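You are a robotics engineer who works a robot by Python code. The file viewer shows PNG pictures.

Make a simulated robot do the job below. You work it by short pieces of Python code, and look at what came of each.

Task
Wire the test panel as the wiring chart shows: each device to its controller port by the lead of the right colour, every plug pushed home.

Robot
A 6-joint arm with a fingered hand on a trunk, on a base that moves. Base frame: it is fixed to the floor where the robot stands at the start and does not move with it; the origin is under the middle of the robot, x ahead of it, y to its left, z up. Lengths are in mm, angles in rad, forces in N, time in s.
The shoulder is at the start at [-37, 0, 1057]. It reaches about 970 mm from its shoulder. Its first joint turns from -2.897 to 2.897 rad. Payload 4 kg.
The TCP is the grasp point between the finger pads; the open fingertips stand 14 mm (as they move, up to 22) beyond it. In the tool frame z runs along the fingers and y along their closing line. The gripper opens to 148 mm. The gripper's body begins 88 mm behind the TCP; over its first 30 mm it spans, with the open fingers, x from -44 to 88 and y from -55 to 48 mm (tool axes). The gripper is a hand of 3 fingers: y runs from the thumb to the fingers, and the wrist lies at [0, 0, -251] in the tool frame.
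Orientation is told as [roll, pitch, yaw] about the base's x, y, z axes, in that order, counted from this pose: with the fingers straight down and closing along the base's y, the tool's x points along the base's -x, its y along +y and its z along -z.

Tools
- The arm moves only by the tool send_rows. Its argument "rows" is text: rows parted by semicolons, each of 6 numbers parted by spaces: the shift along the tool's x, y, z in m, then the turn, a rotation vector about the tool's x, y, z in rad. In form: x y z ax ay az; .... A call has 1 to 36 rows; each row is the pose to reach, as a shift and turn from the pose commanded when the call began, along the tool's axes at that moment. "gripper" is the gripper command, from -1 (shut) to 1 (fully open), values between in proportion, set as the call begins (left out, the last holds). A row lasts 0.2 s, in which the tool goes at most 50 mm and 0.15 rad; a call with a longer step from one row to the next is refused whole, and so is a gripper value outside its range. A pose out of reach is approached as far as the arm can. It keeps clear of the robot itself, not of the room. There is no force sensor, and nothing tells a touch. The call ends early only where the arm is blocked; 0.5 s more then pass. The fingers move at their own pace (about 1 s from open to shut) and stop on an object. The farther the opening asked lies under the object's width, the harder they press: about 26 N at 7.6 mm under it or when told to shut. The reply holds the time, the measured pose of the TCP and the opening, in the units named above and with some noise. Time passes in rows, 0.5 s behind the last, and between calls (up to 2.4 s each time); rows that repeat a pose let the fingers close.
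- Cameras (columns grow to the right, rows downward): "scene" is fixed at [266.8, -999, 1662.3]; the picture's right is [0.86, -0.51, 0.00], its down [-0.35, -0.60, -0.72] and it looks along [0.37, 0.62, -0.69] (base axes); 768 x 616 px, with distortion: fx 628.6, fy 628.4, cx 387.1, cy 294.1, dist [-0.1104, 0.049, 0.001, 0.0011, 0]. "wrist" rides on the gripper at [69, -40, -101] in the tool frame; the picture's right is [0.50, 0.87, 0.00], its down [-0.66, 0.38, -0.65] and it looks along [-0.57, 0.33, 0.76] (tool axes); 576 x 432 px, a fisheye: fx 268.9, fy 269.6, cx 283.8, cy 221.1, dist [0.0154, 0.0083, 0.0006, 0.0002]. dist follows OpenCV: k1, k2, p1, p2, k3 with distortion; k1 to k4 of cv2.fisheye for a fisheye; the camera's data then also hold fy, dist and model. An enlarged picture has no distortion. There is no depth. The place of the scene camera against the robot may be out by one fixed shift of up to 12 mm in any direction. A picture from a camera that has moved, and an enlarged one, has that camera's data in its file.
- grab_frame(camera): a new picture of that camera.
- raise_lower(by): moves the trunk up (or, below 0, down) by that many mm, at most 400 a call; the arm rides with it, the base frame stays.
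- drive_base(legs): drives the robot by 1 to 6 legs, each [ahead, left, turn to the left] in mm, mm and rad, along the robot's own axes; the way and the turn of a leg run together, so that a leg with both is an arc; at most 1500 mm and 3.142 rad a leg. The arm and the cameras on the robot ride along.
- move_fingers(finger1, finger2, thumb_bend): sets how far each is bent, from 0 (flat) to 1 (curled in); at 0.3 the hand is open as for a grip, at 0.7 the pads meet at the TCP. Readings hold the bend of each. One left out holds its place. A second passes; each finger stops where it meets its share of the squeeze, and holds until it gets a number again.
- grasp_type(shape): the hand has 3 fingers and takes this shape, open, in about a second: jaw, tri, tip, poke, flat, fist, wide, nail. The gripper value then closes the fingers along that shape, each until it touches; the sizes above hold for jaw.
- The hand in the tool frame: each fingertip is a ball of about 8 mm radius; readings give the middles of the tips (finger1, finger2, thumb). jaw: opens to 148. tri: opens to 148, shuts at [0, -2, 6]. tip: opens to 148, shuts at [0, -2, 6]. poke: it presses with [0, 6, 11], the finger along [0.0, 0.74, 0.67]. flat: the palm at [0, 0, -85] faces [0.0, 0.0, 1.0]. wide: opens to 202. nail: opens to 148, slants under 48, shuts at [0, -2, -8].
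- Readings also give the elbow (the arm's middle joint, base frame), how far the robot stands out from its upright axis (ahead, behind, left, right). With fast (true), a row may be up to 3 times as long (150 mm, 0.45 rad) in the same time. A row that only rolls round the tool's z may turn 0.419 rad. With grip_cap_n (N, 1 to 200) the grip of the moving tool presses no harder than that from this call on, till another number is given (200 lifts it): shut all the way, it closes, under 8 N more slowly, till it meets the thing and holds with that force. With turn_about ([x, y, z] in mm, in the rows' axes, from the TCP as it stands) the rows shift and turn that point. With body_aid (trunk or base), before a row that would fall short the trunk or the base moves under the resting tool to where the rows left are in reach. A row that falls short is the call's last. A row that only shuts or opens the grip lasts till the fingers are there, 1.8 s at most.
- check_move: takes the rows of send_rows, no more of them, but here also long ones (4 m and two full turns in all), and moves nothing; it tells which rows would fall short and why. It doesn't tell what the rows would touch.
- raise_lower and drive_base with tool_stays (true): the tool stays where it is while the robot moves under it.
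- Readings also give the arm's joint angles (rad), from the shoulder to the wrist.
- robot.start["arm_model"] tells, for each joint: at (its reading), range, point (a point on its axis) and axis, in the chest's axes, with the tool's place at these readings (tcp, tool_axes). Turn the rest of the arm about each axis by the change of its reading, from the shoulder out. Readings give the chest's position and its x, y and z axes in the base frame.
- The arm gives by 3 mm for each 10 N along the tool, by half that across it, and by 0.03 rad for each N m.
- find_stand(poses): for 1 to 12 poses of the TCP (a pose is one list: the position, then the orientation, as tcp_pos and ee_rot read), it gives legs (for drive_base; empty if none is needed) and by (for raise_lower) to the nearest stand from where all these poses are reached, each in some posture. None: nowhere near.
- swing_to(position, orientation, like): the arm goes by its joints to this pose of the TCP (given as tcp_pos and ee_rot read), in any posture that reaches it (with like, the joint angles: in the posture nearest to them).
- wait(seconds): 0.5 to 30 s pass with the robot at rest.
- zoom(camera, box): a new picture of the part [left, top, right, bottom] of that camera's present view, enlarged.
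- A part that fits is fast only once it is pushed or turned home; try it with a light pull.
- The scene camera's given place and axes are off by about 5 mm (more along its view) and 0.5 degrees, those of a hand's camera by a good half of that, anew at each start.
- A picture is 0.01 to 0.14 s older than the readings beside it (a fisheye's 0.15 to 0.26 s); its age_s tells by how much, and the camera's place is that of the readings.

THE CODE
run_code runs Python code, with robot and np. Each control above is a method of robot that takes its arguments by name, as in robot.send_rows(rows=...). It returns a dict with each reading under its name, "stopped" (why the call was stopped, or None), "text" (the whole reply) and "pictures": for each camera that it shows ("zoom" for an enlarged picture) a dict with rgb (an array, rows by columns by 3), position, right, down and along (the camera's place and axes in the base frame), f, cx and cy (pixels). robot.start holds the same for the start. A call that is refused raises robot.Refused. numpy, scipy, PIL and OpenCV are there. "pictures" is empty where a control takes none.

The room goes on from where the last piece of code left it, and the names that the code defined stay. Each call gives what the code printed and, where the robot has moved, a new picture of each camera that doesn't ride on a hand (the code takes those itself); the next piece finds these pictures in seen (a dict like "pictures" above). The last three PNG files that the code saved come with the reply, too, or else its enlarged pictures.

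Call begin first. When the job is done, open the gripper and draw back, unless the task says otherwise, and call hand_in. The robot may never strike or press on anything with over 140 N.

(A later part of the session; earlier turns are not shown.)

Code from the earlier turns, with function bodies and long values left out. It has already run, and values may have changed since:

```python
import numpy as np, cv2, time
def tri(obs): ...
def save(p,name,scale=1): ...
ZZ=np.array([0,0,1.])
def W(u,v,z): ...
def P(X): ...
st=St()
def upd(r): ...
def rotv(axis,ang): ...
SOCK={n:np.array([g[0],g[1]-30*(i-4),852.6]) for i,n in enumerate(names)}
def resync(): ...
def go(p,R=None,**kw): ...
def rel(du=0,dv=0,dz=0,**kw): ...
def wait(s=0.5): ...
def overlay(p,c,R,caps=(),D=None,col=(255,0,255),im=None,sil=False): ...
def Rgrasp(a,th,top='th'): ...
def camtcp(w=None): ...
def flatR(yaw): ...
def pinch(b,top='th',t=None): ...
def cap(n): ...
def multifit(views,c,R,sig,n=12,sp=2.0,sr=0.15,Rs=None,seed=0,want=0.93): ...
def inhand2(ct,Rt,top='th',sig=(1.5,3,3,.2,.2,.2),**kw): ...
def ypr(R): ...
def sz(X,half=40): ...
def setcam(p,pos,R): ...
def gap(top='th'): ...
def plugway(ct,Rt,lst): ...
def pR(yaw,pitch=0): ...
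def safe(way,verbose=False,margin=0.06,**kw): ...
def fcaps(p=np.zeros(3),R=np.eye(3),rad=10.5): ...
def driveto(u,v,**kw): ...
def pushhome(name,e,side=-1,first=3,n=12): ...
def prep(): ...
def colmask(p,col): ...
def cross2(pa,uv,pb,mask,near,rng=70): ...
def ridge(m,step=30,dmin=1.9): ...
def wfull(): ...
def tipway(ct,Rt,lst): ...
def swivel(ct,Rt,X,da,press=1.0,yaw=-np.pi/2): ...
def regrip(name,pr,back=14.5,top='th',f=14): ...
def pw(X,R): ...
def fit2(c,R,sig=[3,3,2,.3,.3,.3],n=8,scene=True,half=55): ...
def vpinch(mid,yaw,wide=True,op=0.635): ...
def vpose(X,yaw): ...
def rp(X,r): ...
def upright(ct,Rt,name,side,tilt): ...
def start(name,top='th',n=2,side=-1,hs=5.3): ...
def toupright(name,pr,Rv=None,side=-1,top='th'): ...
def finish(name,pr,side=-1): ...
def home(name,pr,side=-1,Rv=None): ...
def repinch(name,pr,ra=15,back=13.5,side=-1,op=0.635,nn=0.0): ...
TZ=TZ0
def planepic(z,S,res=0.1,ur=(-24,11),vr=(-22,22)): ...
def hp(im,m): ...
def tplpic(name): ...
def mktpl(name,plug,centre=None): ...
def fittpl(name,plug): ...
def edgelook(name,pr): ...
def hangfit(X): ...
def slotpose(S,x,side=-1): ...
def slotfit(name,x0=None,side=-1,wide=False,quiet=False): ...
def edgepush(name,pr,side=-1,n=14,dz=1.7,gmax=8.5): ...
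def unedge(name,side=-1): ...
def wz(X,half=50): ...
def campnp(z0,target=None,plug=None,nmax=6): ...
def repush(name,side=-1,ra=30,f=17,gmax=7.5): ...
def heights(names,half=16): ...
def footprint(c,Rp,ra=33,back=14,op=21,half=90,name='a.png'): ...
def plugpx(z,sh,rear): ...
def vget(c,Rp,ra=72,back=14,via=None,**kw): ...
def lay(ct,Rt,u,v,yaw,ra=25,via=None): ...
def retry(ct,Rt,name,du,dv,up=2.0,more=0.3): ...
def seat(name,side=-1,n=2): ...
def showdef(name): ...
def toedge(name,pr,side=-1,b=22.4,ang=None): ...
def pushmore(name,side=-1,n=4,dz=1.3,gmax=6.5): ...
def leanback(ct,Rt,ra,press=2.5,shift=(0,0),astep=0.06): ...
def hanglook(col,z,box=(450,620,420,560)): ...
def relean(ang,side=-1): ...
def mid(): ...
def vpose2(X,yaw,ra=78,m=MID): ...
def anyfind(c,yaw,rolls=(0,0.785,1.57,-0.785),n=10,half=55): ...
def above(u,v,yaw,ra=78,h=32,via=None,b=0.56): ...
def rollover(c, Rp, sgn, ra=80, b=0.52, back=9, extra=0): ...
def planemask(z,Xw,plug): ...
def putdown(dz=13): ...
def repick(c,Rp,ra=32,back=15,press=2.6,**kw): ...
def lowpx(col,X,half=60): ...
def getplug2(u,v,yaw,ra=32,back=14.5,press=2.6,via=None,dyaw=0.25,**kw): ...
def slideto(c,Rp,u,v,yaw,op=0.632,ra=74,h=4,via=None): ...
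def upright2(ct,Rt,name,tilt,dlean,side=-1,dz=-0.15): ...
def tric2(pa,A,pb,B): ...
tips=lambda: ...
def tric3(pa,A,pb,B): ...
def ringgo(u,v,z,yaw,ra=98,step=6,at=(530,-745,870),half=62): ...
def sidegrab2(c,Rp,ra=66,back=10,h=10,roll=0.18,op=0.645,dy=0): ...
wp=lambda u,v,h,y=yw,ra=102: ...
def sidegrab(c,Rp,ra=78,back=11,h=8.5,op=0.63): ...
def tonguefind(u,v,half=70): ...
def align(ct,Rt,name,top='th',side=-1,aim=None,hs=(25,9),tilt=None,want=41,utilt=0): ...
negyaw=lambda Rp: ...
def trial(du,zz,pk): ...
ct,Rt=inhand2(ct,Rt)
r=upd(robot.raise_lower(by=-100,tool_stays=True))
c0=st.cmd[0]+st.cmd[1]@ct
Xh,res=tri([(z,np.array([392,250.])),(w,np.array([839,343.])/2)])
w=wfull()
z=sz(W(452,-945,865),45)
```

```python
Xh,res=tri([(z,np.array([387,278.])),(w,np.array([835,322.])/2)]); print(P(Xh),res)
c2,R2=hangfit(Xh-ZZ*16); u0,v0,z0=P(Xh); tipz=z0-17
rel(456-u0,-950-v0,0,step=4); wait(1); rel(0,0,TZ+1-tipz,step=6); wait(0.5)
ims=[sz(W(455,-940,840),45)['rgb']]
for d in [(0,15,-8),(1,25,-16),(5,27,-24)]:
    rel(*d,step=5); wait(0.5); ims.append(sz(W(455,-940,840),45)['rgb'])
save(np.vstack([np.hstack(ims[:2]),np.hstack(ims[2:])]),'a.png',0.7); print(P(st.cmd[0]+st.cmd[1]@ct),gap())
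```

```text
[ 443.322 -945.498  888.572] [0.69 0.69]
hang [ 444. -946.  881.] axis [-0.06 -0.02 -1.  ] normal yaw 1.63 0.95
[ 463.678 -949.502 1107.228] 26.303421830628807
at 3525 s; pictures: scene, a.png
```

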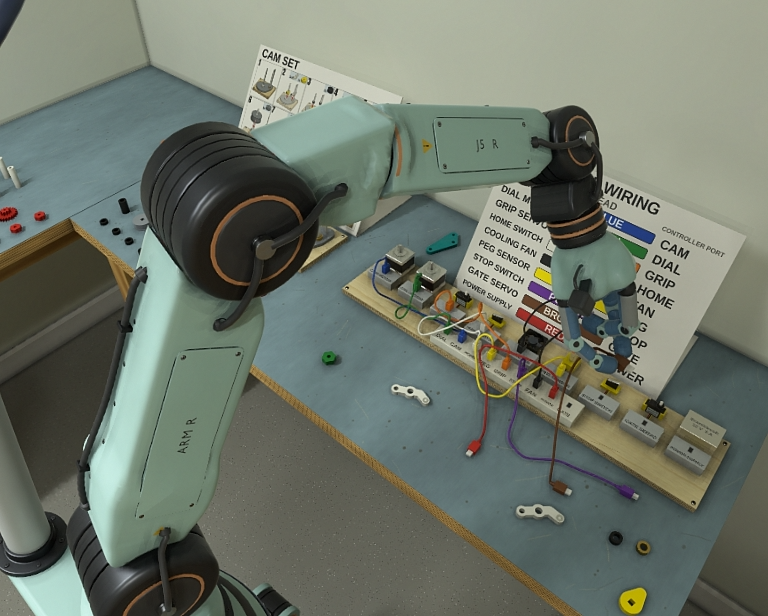

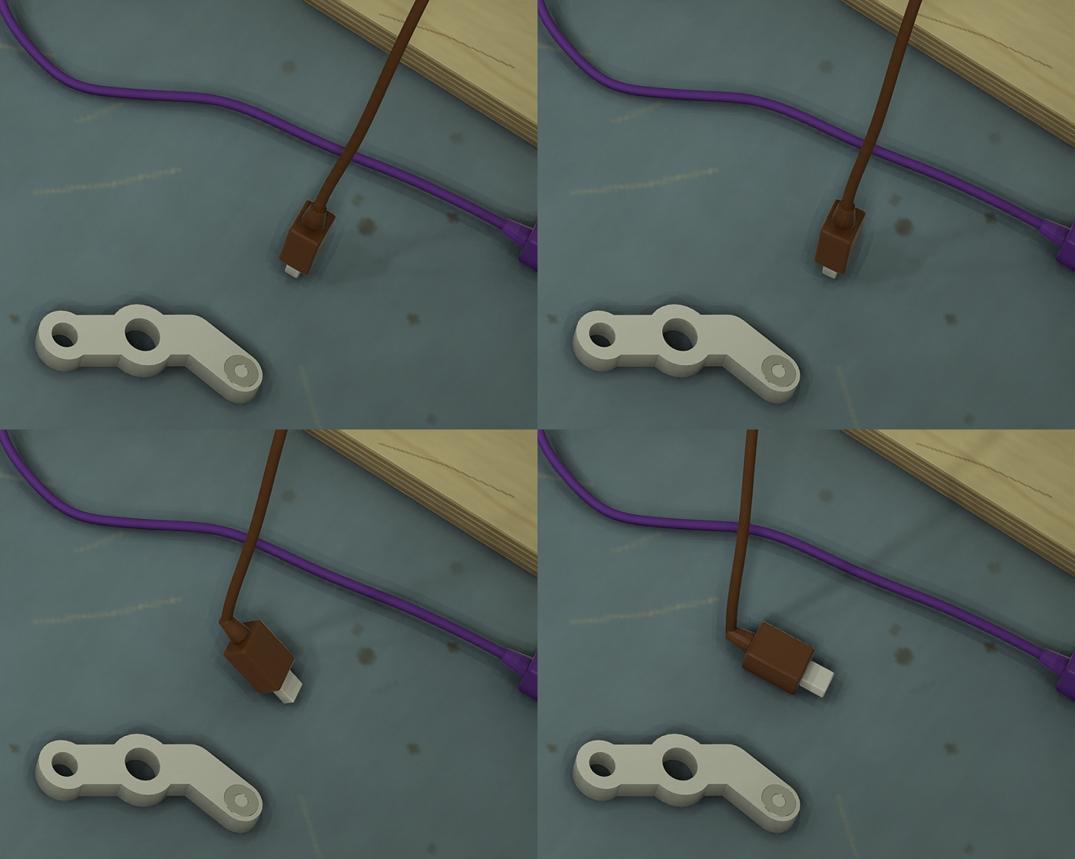

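```python
name='GATE'; S=W(*SOCK[name])
way=plugway(ct,Rt,[(W(470,-885,1070),pR(-1.6,0.15)),(W(490,-865,1025),pR(-1.45,0.3))])
safe(way,step=10,astep=0.05); wait(0.5); ims=[sz(W(490,-860,880),90)['rgb']]
way=plugway(ct,Rt,[(W(530,-895,985),pR(-1.35,0.65)),(W(555,-910,950),pR(-1.35,0.95))])
safe(way,step=10,astep=0.05); wait(0.5); ct,Rt=inhand2(ct,Rt); save(wfull()['rgb'],'b.png',2); ims.append(sz(W(490,-860,880),90)['rgb']); save(np.hstack(ims),'a.png',0.8)
```

```text
sh [-0.69 -5.24 14.57] ang 55.4 ax_x -0.01 n_x -0.033 {'n': 123, 'good': 0.89} tips in plug frame [[-14.0, -13.4, 1.4], [-14.1, 12.9, 2.4]]
at 3533 s; pictures: scene, b.png, a.png
```

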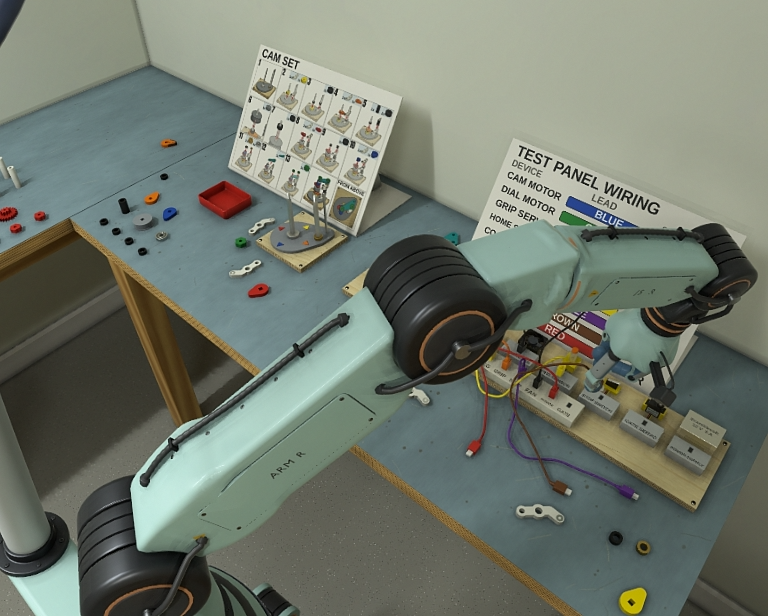

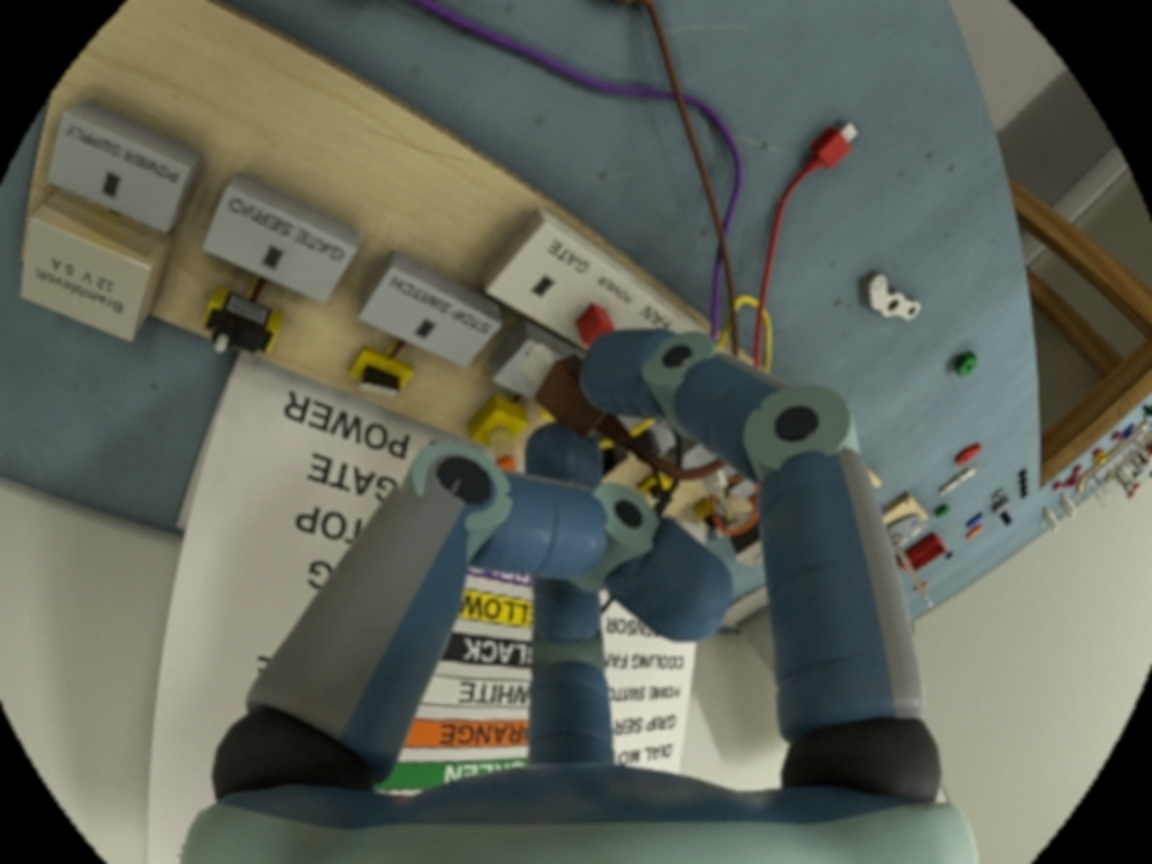

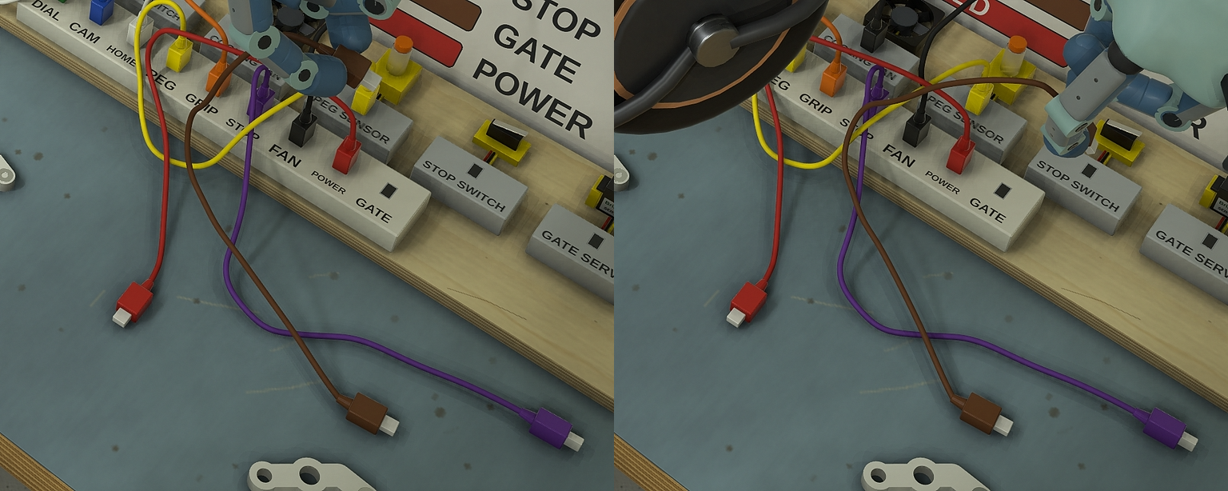

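```python
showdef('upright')
safe(plugway(ct,Rt,[(W(568,-898,910),pR(-1.5,1.15))]),step=10,astep=0.05); wait(0.5); ct,Rt=inhand2(ct,Rt)
tl=float(np.clip(np.radians(np.degrees(np.arctan2(-Rt[1,0],Rt[2,0]))-40),0.1,0.32))
ct,Rt=align(ct,Rt,name,aim=(-0.45,-0.15),hs=(24,9),tilt=tl)
save(wfull()['rgb'],'c.png',2)
```

```text
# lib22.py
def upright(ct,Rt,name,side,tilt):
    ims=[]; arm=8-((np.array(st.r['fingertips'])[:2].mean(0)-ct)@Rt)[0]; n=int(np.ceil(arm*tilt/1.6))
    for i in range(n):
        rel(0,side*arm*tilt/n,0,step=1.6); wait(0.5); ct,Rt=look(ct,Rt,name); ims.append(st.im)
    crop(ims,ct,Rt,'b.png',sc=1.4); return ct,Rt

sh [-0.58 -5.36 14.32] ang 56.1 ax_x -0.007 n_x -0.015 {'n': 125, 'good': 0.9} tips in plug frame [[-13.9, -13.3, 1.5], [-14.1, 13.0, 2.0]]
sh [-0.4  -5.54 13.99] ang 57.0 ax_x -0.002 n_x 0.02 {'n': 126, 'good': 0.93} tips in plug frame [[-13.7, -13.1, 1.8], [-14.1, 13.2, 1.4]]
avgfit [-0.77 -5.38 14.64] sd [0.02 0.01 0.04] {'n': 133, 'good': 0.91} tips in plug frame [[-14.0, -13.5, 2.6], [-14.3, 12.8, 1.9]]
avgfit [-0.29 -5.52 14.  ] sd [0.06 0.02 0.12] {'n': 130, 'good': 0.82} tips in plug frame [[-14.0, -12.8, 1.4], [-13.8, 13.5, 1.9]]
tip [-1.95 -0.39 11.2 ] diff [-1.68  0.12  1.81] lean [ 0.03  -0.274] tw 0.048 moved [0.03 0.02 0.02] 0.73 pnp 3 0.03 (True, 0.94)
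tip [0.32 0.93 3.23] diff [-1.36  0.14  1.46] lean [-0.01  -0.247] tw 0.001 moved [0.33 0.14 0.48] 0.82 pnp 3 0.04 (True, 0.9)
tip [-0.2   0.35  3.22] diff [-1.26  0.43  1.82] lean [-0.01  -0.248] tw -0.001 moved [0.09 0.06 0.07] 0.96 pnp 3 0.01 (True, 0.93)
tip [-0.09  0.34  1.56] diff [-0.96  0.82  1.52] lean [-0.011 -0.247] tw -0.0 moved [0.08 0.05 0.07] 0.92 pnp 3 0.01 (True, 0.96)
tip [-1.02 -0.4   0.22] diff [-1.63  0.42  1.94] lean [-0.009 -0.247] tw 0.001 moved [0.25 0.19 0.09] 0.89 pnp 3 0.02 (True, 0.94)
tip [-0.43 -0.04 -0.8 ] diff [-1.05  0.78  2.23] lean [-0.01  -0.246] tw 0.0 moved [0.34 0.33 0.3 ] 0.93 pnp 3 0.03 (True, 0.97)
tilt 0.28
at 3544 s; pictures: scene, a.png, c.png
```

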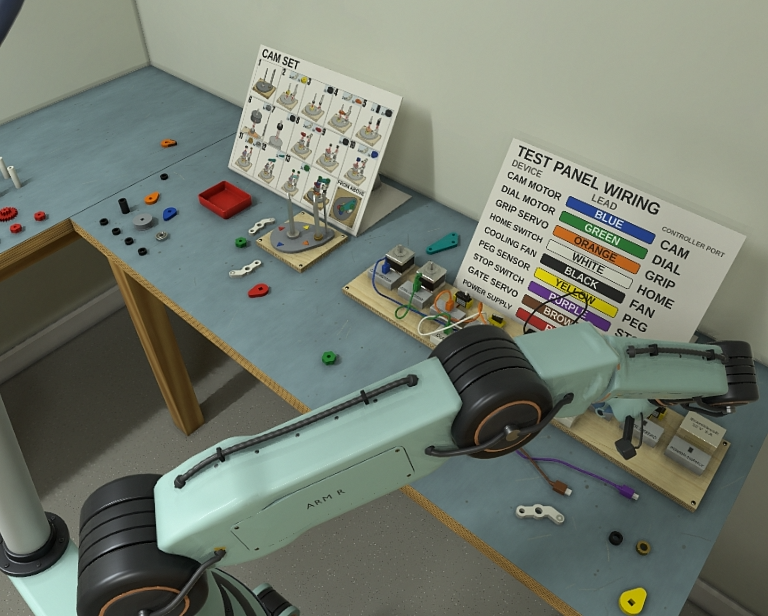

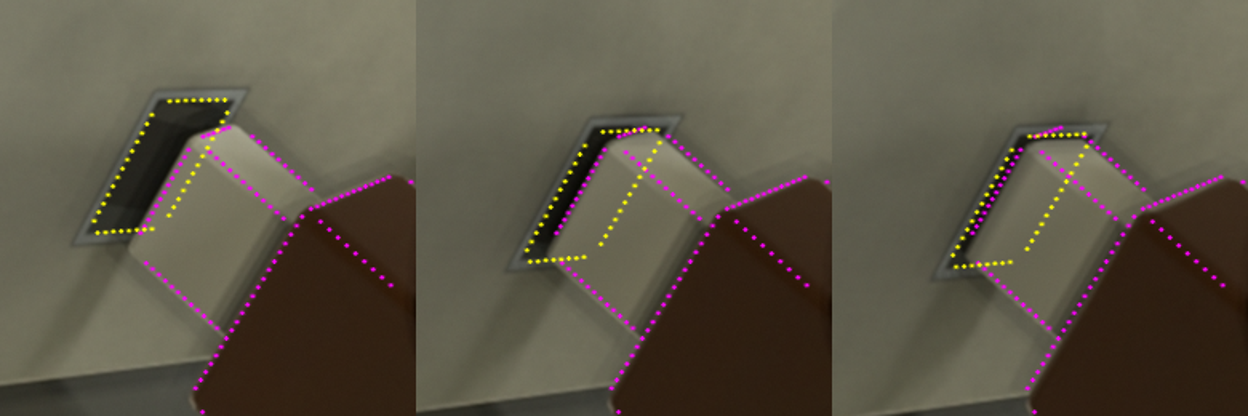

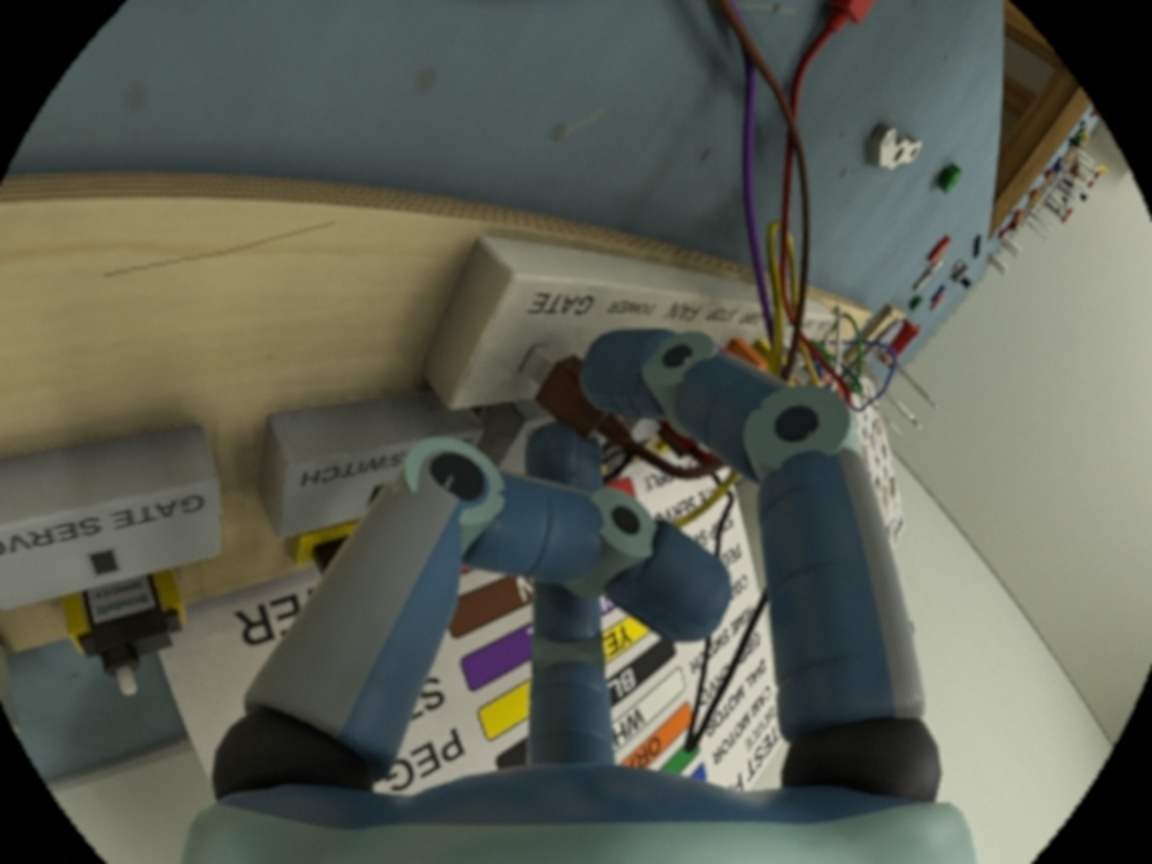

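```python
ct,Rt=upright2(ct,Rt,name,0.23,2)
```

```text
tip [-0.34  0.16 -0.74] diff [-1.28  0.98  2.14] lean [-0.002 -0.198] tw 0.004 moved [0.36 0.33 0.3 ] 0.9 pnp 2 0.01 (True, 0.96)
tip [ 0.2   0.68 -0.98] diff [-0.78  1.18  2.23] lean [-0.014 -0.152] tw -0.0 moved [0.34 0.25 0.05] 0.99 pnp 2 0.0 (True, 0.96)
tip [-0.    0.29 -1.15] diff [-1.01  1.08  2.11] lean [-0.013 -0.113] tw -0.002 moved [0.21 0.18 0.12] 0.97 pnp 2 0.0 (True, 0.96)
tip [ 0.11  0.4  -1.06] diff [-0.93  1.48  2.27] lean [-0.007 -0.066] tw -0.004 moved [0.15 0.17 0.29] 0.96 pnp 2 0.01 (True, 0.96)
at 3548 s; pictures: scene, b.png
```

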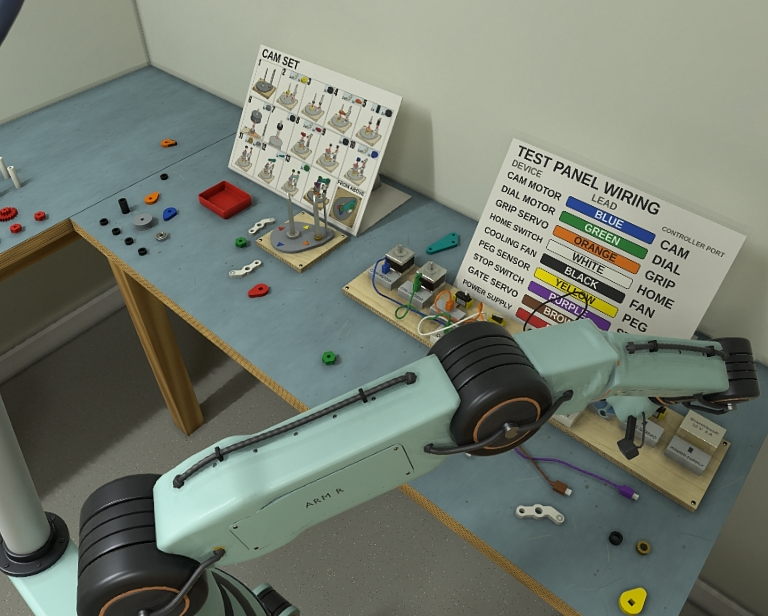

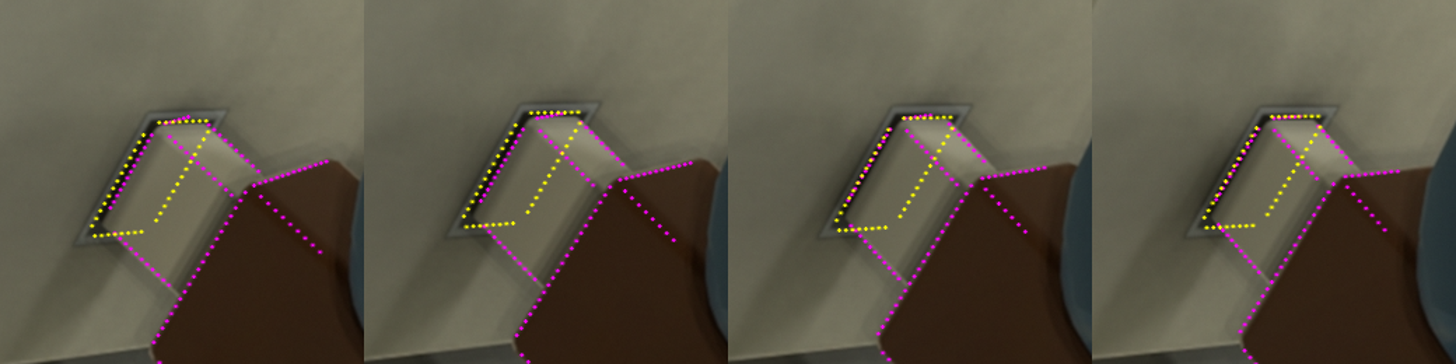

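```python
pr=seat(name,n=3)
```

```text
GATE h 6.3 lean [-0.06 -0.17] tw -0.02 off [-0.1  0.1] sc 0.69 pin [-14.1  -1.4   4.8] gap 26.3 give [-1.   1.4  2.3] pnp 2
GATE h 6.4 lean [-0.02 -0.03] tw -0.01 off [-0.   0.2] sc 0.7 pin [-13.6  -0.7   4.2] gap 24.8 give [-0.8  0.4  1.5] pnp 2
GATE h 6.6 lean [-0.01 -0.02] tw -0.02 off [-0.1  0.1] sc 0.69 pin [-13.4  -0.3   3.8] gap 24.8 give [-0.5  0.9  2.5] pnp 2
GATE h 5.6 lean [-0.01 -0.01] tw -0.02 off [-0.2  0.5] sc 0.72 pin [-13.5  -0.8   4.4] gap 24.8 give [-1.   0.7  2.5] pnp 2
at 3553 s; pictures: scene, a.png
```

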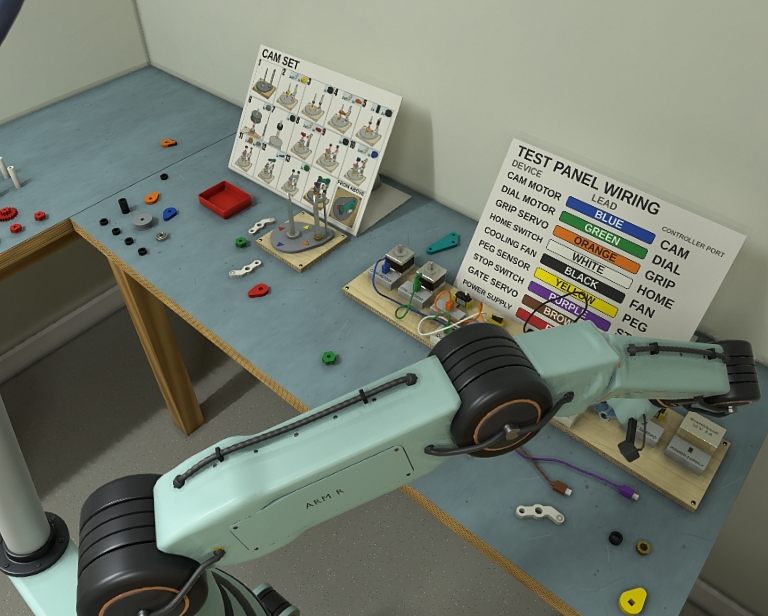

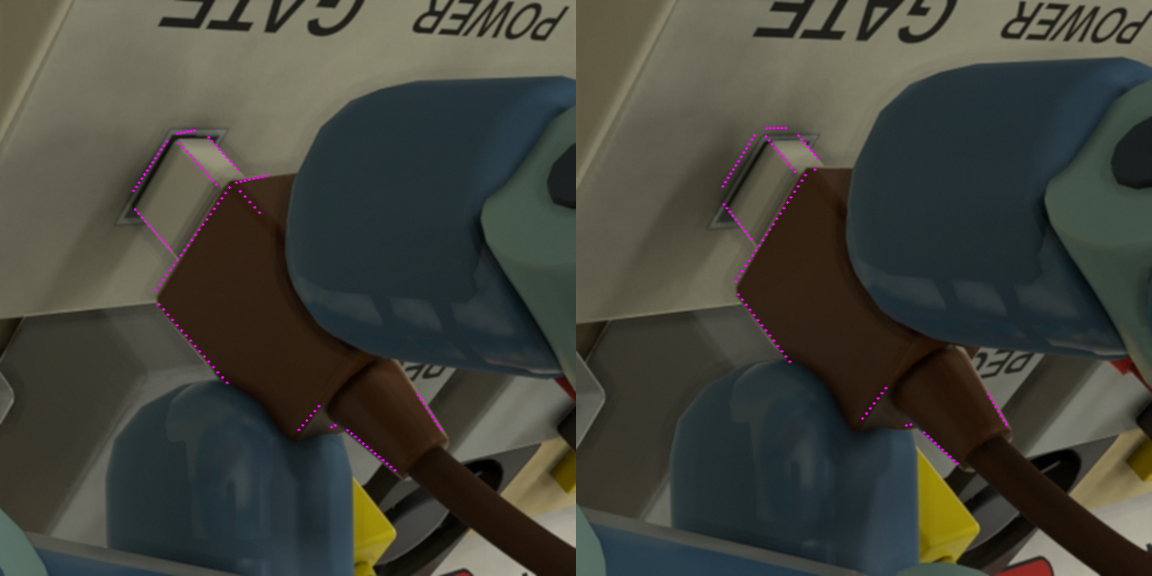

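```python
rel(0,-0.3,-1.0,step=2); wait(0.5); pr=slotfit(name,st.x*[.5,.5,1,1,1,1],-1); st.give[2]-=0.6
pr=toedge(name,pr,ang=38); print(st.pin, st.h)
if abs(st.pin[2])<3.6 and st.pin[0]<-20 and st.h<7: pr=edgepush(name,pr,gmax=9)
```

```text
GATE h 5.7 lean [-0.01  0.01] tw 0.0 off [-0.2  0.4] sc 0.7 pin [-12.9  -0.8   4. ] gap 24.8 give [-1.   0.8  2.9] pnp 2
GATE h 0.7 lean [-0.15  0.01] tw 0.04 off [ 0.5 -0.4] sc 0.23 pin [-28.2  -5.3  -4.1] gap 29.5 give [-1.6  0.7  1.5] pnp 3
   want [ 4.6 -1.  -5.8]
Traceback (most recent call last):
  File "code477", line 2, in <module>
    pr=toedge(name,pr,ang=38); print(st.pin, st.h)
RuntimeError: check the plug
at 3558 s; pictures: scene, a.png
```

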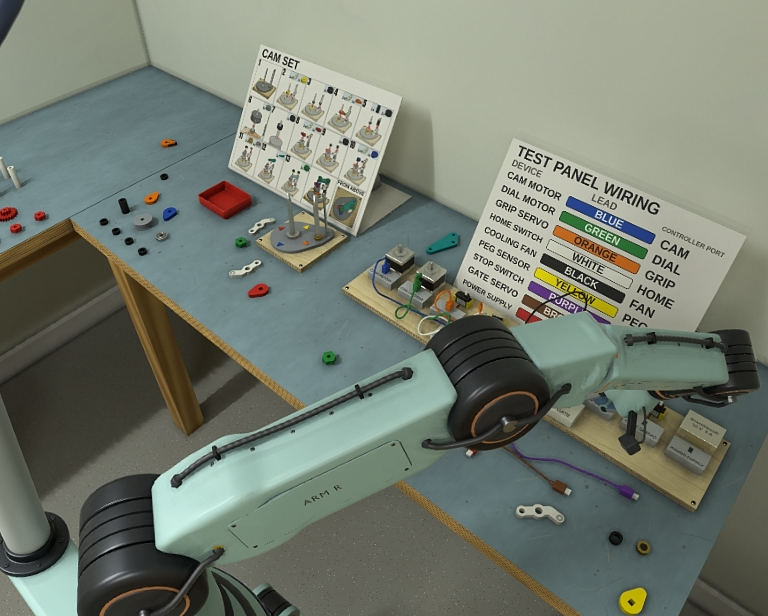

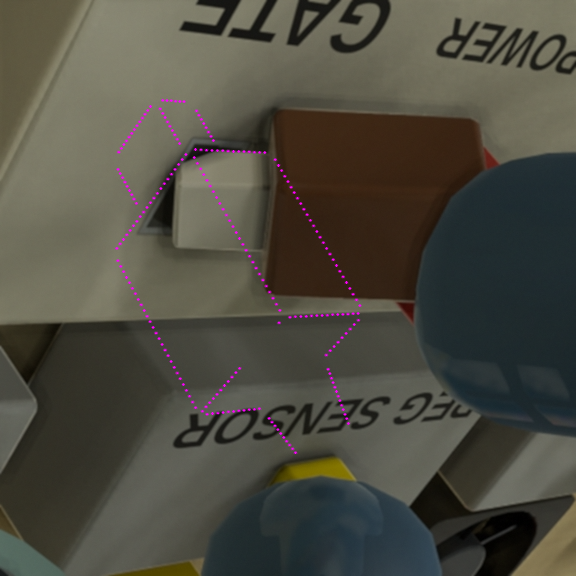

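```python
w=wfull(); save(w['rgb'],'a.png',2); z1=wz(S+W(0,12,8),60); save(z1['rgb'],'b.png')
pos,Rc=campnp(z1,nmax=4); z1=setcam(z1,pos,Rc); p,R=camtcp(z1); caps=fcaps(p,R,10.3); res=[]
for yw in (-1.57,-1.3,-1.0):
  for pt in (0.15,0.5):
    for rl in (0,0.5,-0.5):
        Rp=pR(yw,pt)@rotv([1,0,0],rl); c=S+ZZ*2.5-8*Rp[:,0]
        c2,R2,info=multifit([(z1,caps)],c,Rp,[2,2,2,.2,.2,.2],n=4,sp=1.5,sr=0.15); res.append((info['good'],info['n'],c2,R2))
res.sort(key=lambda r:-r[0])
for g,n,c2,R2 in res[:5]: print(g,n,P(c2-S).round(1),ypr(R2))
save(overlay(z1,res[0][2],res[0][3],caps),'c.png')
```

```text
0.91 107 [-2.2  4.4  4.1] [-1.008  0.591  1.18 ]
0.9 106 [-2.3  4.4  4.2] [-1.125  0.489 -0.001]
0.9 106 [-2.3  4.3  4.3] [-1.119  0.493 -0.005]
0.9 106 [-2.3  4.3  4.3] [-1.117  0.495 -0.003]
0.9 106 [-2.3  4.3  4.3] [-1.112  0.5   -0.005]
at 3558 s; pictures: a.png, b.png, c.png
```

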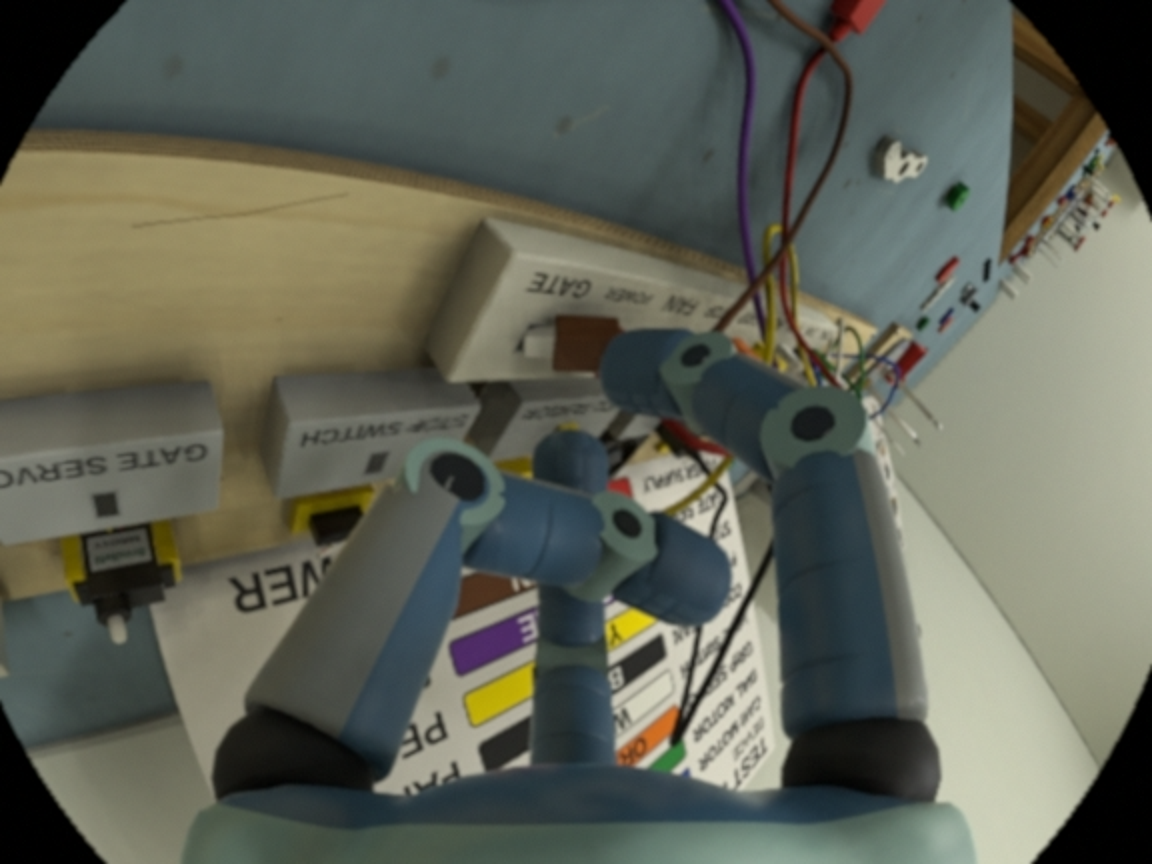

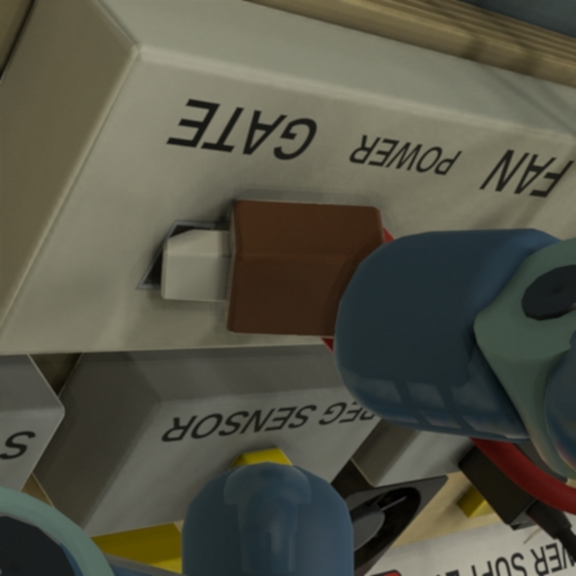

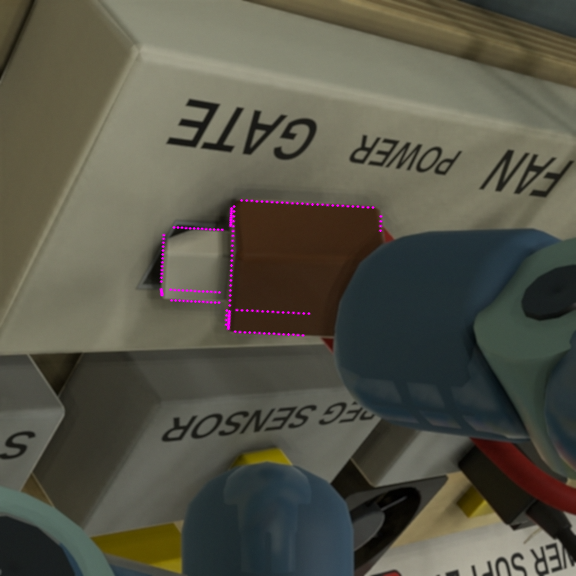

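```python
src='''
def lyingfit(name,c,Rp,sig=(1.5,1.5,1.5,.12,.12,.1),n=4):
    S=W(*SOCK[name]); z=wz(c-7*Rp[:,0],48); tp=st.tpl; st.tpl=None
    try: pos,Rc=campnp(z,nmax=4)
    finally: st.tpl=tp
    z=setcam(z,pos,Rc); p,R=camtcp(z); caps=fcaps(p,R,10.3)
    c2,R2,info=multifit([(z,caps)],c,Rp,list(sig),n=n,sp=0.8,sr=0.06); st.im=overlay(z,c2,R2,caps); st.ptool=(p,R); st.give=P(p-st.cmd[0]); st.info=info
    st.Tp=((np.array([p+R@t for t in np.array(st.r['fingertips'])])-c2)@R2)[:2]
    print('c',P(c2-S).round(1),'tip',P(c2+8*R2[:,0]-S).round(1),'a',P(R2[:,0]).round(2),'y',P(R2[:,1]).round(2),info,'tips',st.Tp.round(1).tolist(),'gap',round(gap(),1),'give',st.give.round(1),'pnp',st.pnp['n']); return c2,R2
'''
exec(src); open('lib27.py','a').write(src)
cL,RL=res[1][2],res[1][3]
def handR(yaw,lean): return flatR(yaw)@Rgrasp(np.array([1.,0,0]),np.radians(-lean))
Rh=handR(-1.3,14); print(P(Rh[:,2]).round(2)); Mq=np.array([0,7.2,5.5]); Xq=cL+RL@np.array([-11,0,0.3]); e=W(-1.3,0.7,1.5)
cap(20); rel(0,0,4,step=3); pinch(0.645); go(Xq+ZZ*20-Rh@Mq-e,Rh,step=3,astep=0.04); wait(0.5)
cL,RL=lyingfit(name,cL,RL); save(st.im,'a.png'); save(wfull()['rgb'],'b.png',2)
```

```text
[-0.06  0.23 -0.97]
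c [-2.6  3.6  5.5] tip [ 0.6 -2.6  1.6] a [ 0.4  -0.78 -0.49] y [ 0.88  0.48 -0.05] {'n': 142, 'good': 0.9} tips [[-25.3, -17.1, 12.8], [-18.6, 16.2, 16.8]] gap 34.1 give [-1.8 -0.   1.1] pnp 2
at 3563 s; pictures: scene, a.png, b.png
```

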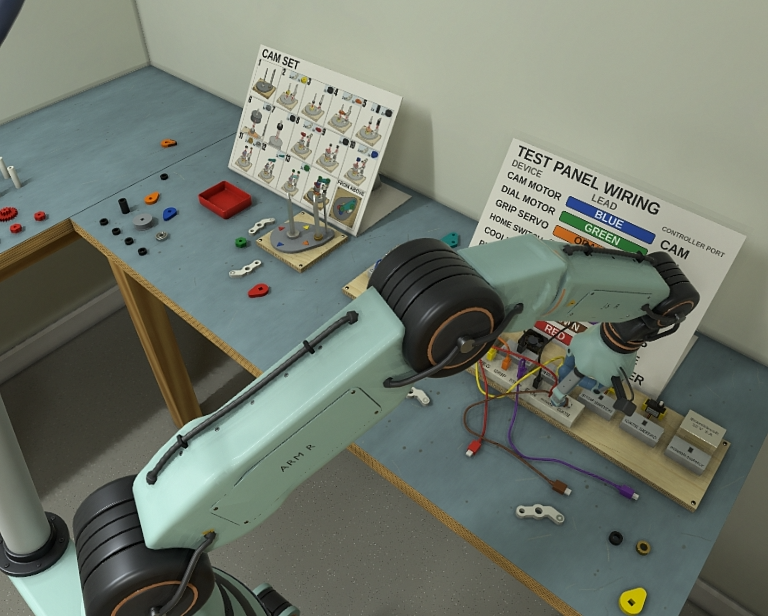

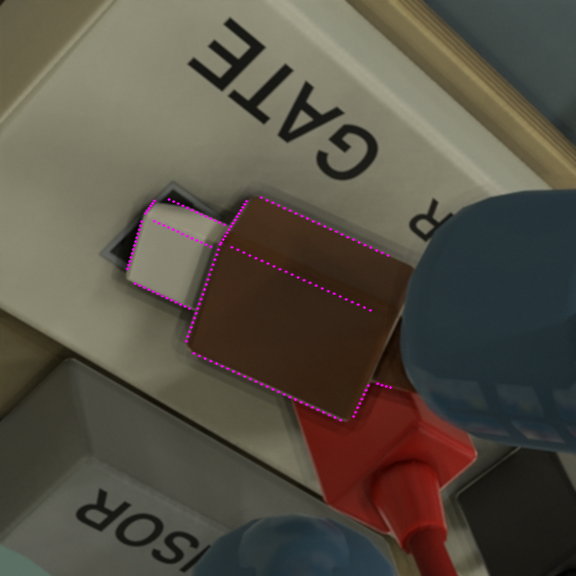

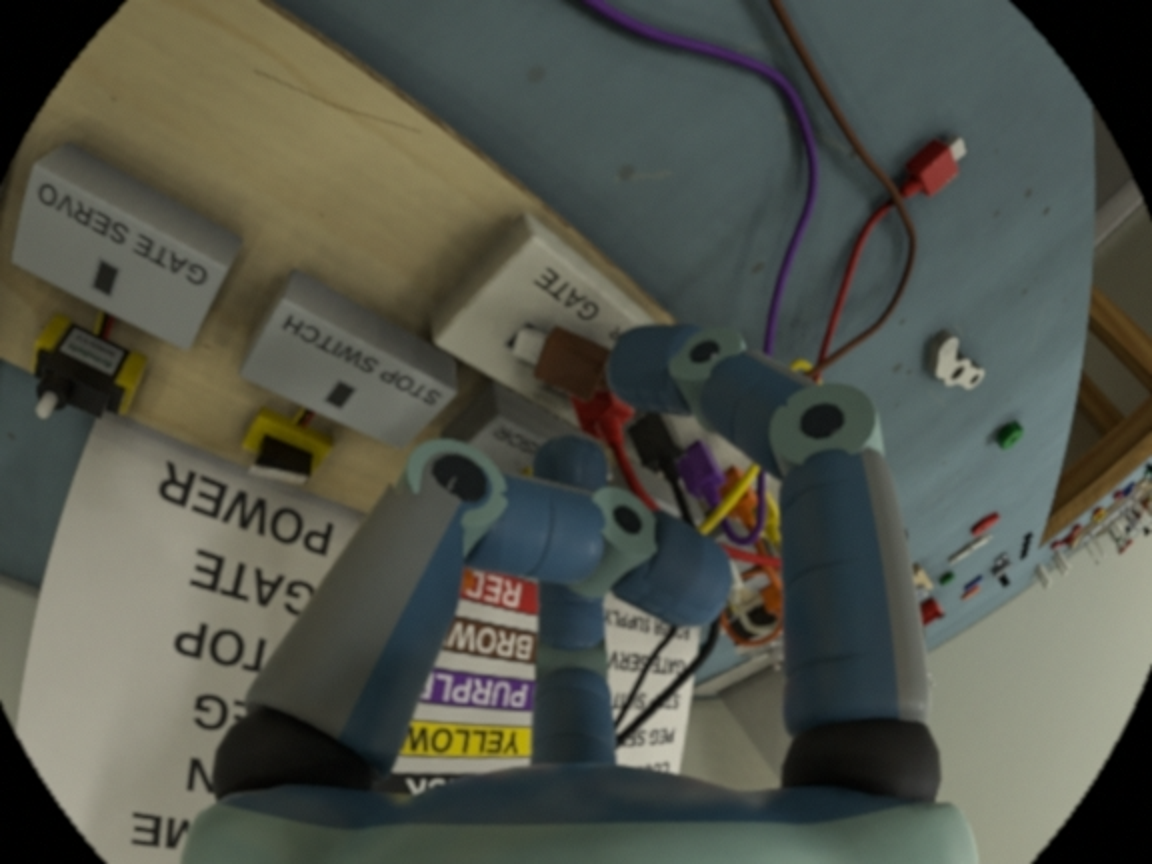

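```python
p,R=st.ptool; Xq=cL+RL@np.array([-11.3,0,0.2]); d=P(Xq-(p+R@Mq)); print(d)
pinch(0.652); rel(d[0],d[1],d[2]*0.55,step=3); wait(0.5); cL,RL=lyingfit(name,cL,RL); i0=st.im
p,R=st.ptool; Xq=cL+RL@np.array([-11.3,0,0.2]); d=P(Xq-(p+R@Mq)); print(d); rel(*d,step=2); wait(0.5); cL,RL=lyingfit(name,cL,RL); i1=st.im
for k in (5,9):
    cap(k); pinch(0.76); wait(0.5); print(k,gap())
cL,RL=lyingfit(name,cL,RL,sig=(2,2,2,.2,.2,.2),n=8); save(np.hstack([i0,i1,st.im]),'a.png',0.75)
```

```text
[ -0.096  -0.008 -18.128]
c [-2.4  3.5  5.4] tip [ 0.8 -2.7  1.5] a [ 0.4  -0.78 -0.49] y [ 0.85  0.51 -0.11] {'n': 131, 'good': 0.92} tips [[-18.2, -14.5, 3.8], [-13.6, 14.5, 9.8]] gap 29.9 give [-1.2 -0.1  1.1] pnp 1
[-0.572 -0.106 -8.221]
c [-3.   3.2  5.2] tip [ 0.2 -3.4  1.8] a [ 0.39 -0.81 -0.43] y [ 0.87  0.48 -0.1 ] {'n': 114, 'good': 0.97} tips [[-14.1, -13.6, -1.9], [-10.5, 15.5, 3.6]] gap 29.8 give [-0.7 -0.   1.1] pnp 1
5 27.018697229881383
9 27.126739575555337
c [-2.9  2.6  6. ] tip [-0.2 -3.7  1.9] a [ 0.34 -0.78 -0.52] y [ 0.89  0.44 -0.09] {'n': 130, 'good': 0.91} tips [[-12.6, -12.7, -1.5], [-9.3, 14.0, 2.2]] gap 27.1 give [-0.9  0.5  1.2] pnp 1
at 3571 s; pictures: scene, a.png
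```

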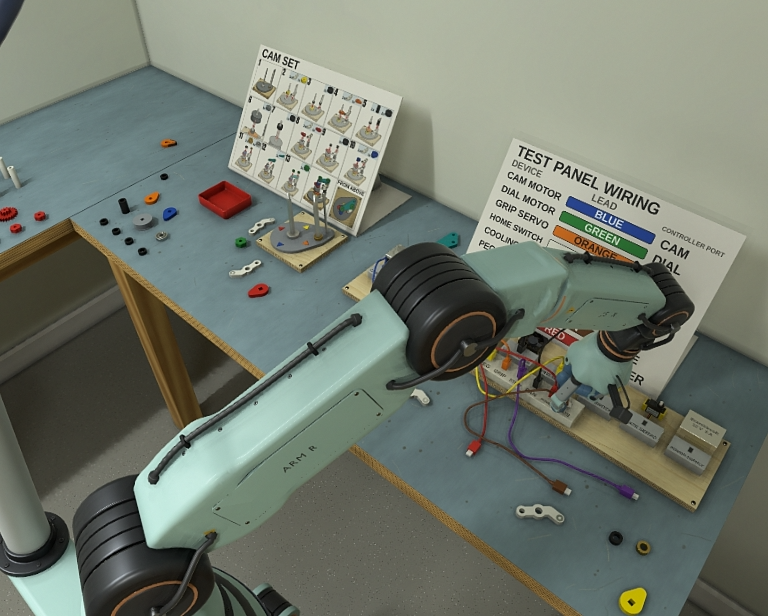

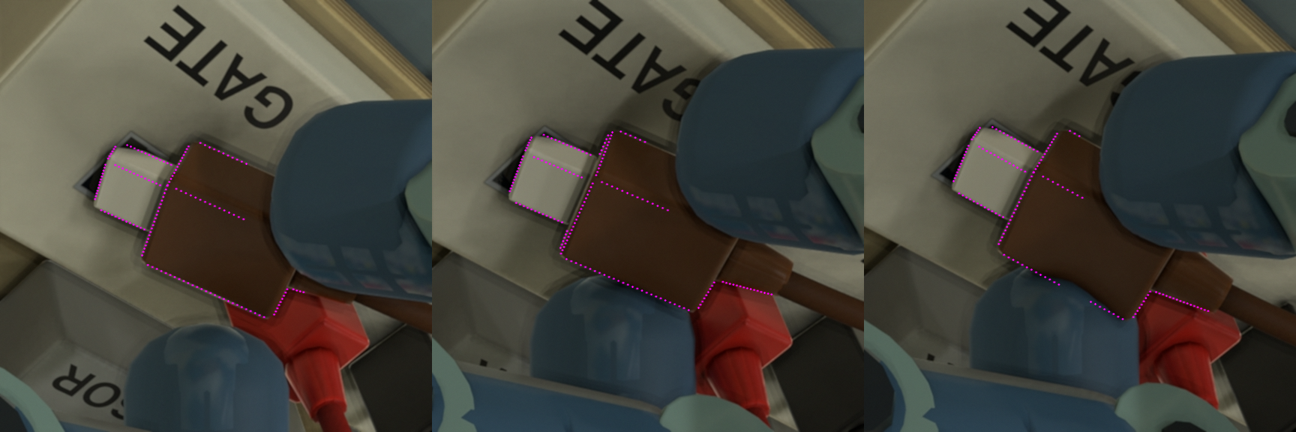

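```python
cap(11); pinch(0.76); p,R=st.ptool; ct=R.T@(cL-p); Rt=R.T@RL; ims=[]
tip=ct+8*Rt[:,0]; T0=st.cmd[0]+st.cmd[1]@tip
for k,(yw,ln) in enumerate([(-1.38,23),(-1.5,31),(-1.62,38)]):
    R1=handR(yw,ln); go(T0+W(0,0.5*(k+1),-0.45*(k+1))-R1@tip,R1,step=2,astep=0.03); wait(0.5)
    p,R=camtcp(); cL,RL=lyingfit(name,p+R@ct,R@Rt,sig=(2,2,2,.15,.15,.15),n=6); p,R=st.ptool; ct=R.T@(cL-p); Rt=R.T@RL; ims.append(st.im)
save(np.hstack(ims),'a.png',0.75)
```

```text
c [-3.2  1.2  7.6] tip [-1.1 -4.8  2.8] a [ 0.27 -0.75 -0.61] y [ 0.93  0.37 -0.06] {'n': 135, 'good': 0.91} tips [[-13.3, -10.9, -1.1], [-10.0, 14.3, 1.4]] gap 25.6 give [-2.   0.5  1.7] pnp 1
c [-2.   0.9  7.3] tip [-0.7 -4.6  1.6] a [ 0.16 -0.68 -0.71] y [ 0.97  0.24 -0.01] {'n': 126, 'good': 0.91} tips [[-12.5, -12.8, -0.7], [-10.5, 13.6, 1.7]] gap 26.6 give [-2.  -0.1  2. ] pnp 1
c [-1.4  1.2  6.6] tip [-0.8 -3.8  0.4] a [ 0.07 -0.63 -0.77] y [1.   0.1  0.02] {'n': 125, 'good': 0.92} tips [[-12.6, -12.9, 0.1], [-10.8, 13.6, 1.7]] gap 26.6 give [-1.8  0.4  1.5] pnp 2
at 3579 s; pictures: scene, a.png
```

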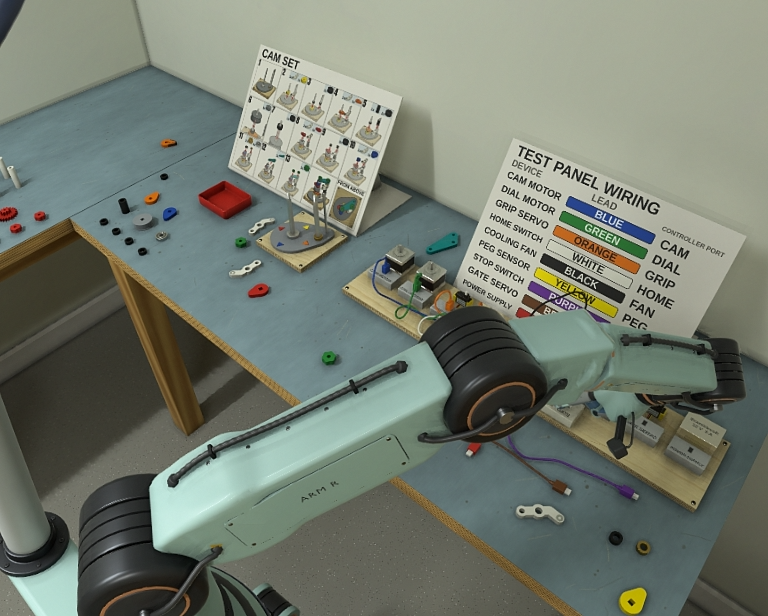

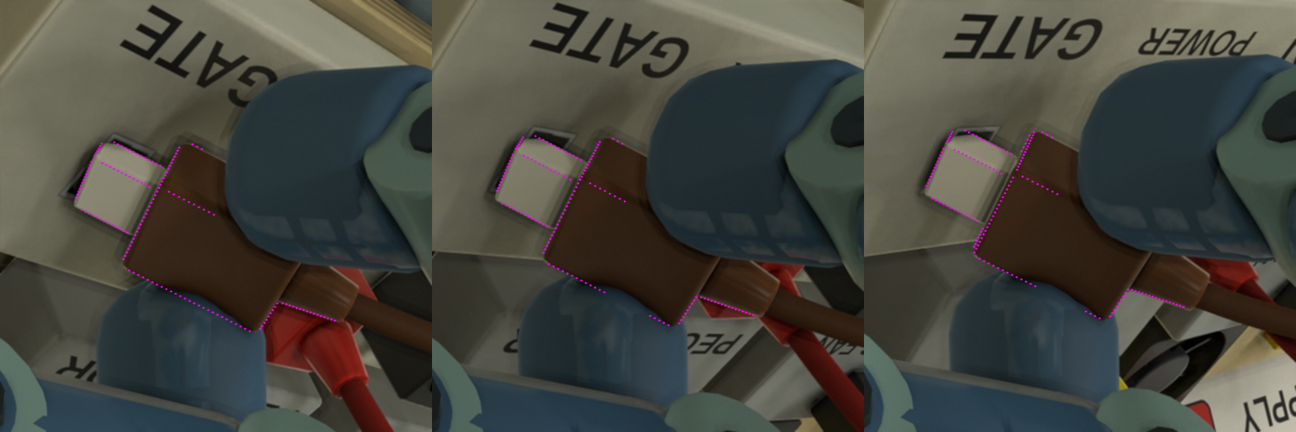

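```python
ims=[]; tipP=P(cL+8*RL[:,0]-S); rel(0.1-tipP[0],-1.1-tipP[1],-0.6-tipP[2],step=1.5); wait(0.5)
def trk():
    global cL,RL,ct,Rt
    p,R=camtcp(); cL,RL=lyingfit(name,p+R@ct,R@Rt,sig=(1.5,1.5,1.5,.15,.15,.15),n=6); p,R=st.ptool; ct=R.T@(cL-p); Rt=R.T@RL; ims.append(st.im)
trk()
for k in range(2):
    pt=np.arctan2(-P(RL[:,0])[2],-P(RL[:,0])[1]); arm=19.7; dp=0.12
    rel(0.3,arm*(np.cos(pt+dp)-np.cos(pt)),arm*(np.sin(pt+dp)-np.sin(pt))-0.45,step=1.2); wait(0.5)
    m=mid(); Mx=rotv([1,0,0],-dp*0.8); ct=m+Mx@(ct-m); Rt=Mx@Rt; trk()
save(np.hstack(ims),'a.png',0.75)
```

```text
c [-1.2  4.   6.4] tip [-1.1 -1.3  0.4] a [ 0.01 -0.66 -0.75] y [ 1.    0.03 -0.01] {'n': 97, 'good': 0.9} tips [[-11.9, -12.9, 0.5], [-10.9, 13.0, 1.9]] gap 26.0 give [-1.8  0.9  2.1] pnp 1
c [-0.7  3.4  6.5] tip [-0.6 -1.2 -0. ] a [ 0.01 -0.58 -0.81] y [ 1.    0.06 -0.02] {'n': 119, 'good': 0.96} tips [[-11.6, -12.4, 0.5], [-10.4, 13.0, 2.3]] gap 25.5 give [-1.5  0.8  1.4] pnp 2
c [-0.6  3.   7. ] tip [-0.6 -1.1  0.1] a [ 0.   -0.5  -0.86] y [ 1.    0.04 -0.02] {'n': 115, 'good': 0.92} tips [[-11.3, -12.6, 1.0], [-10.4, 12.9, 2.6]] gap 25.5 give [-1.7  1.   1.7] pnp 2
at 3583 s; pictures: scene, a.png
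```

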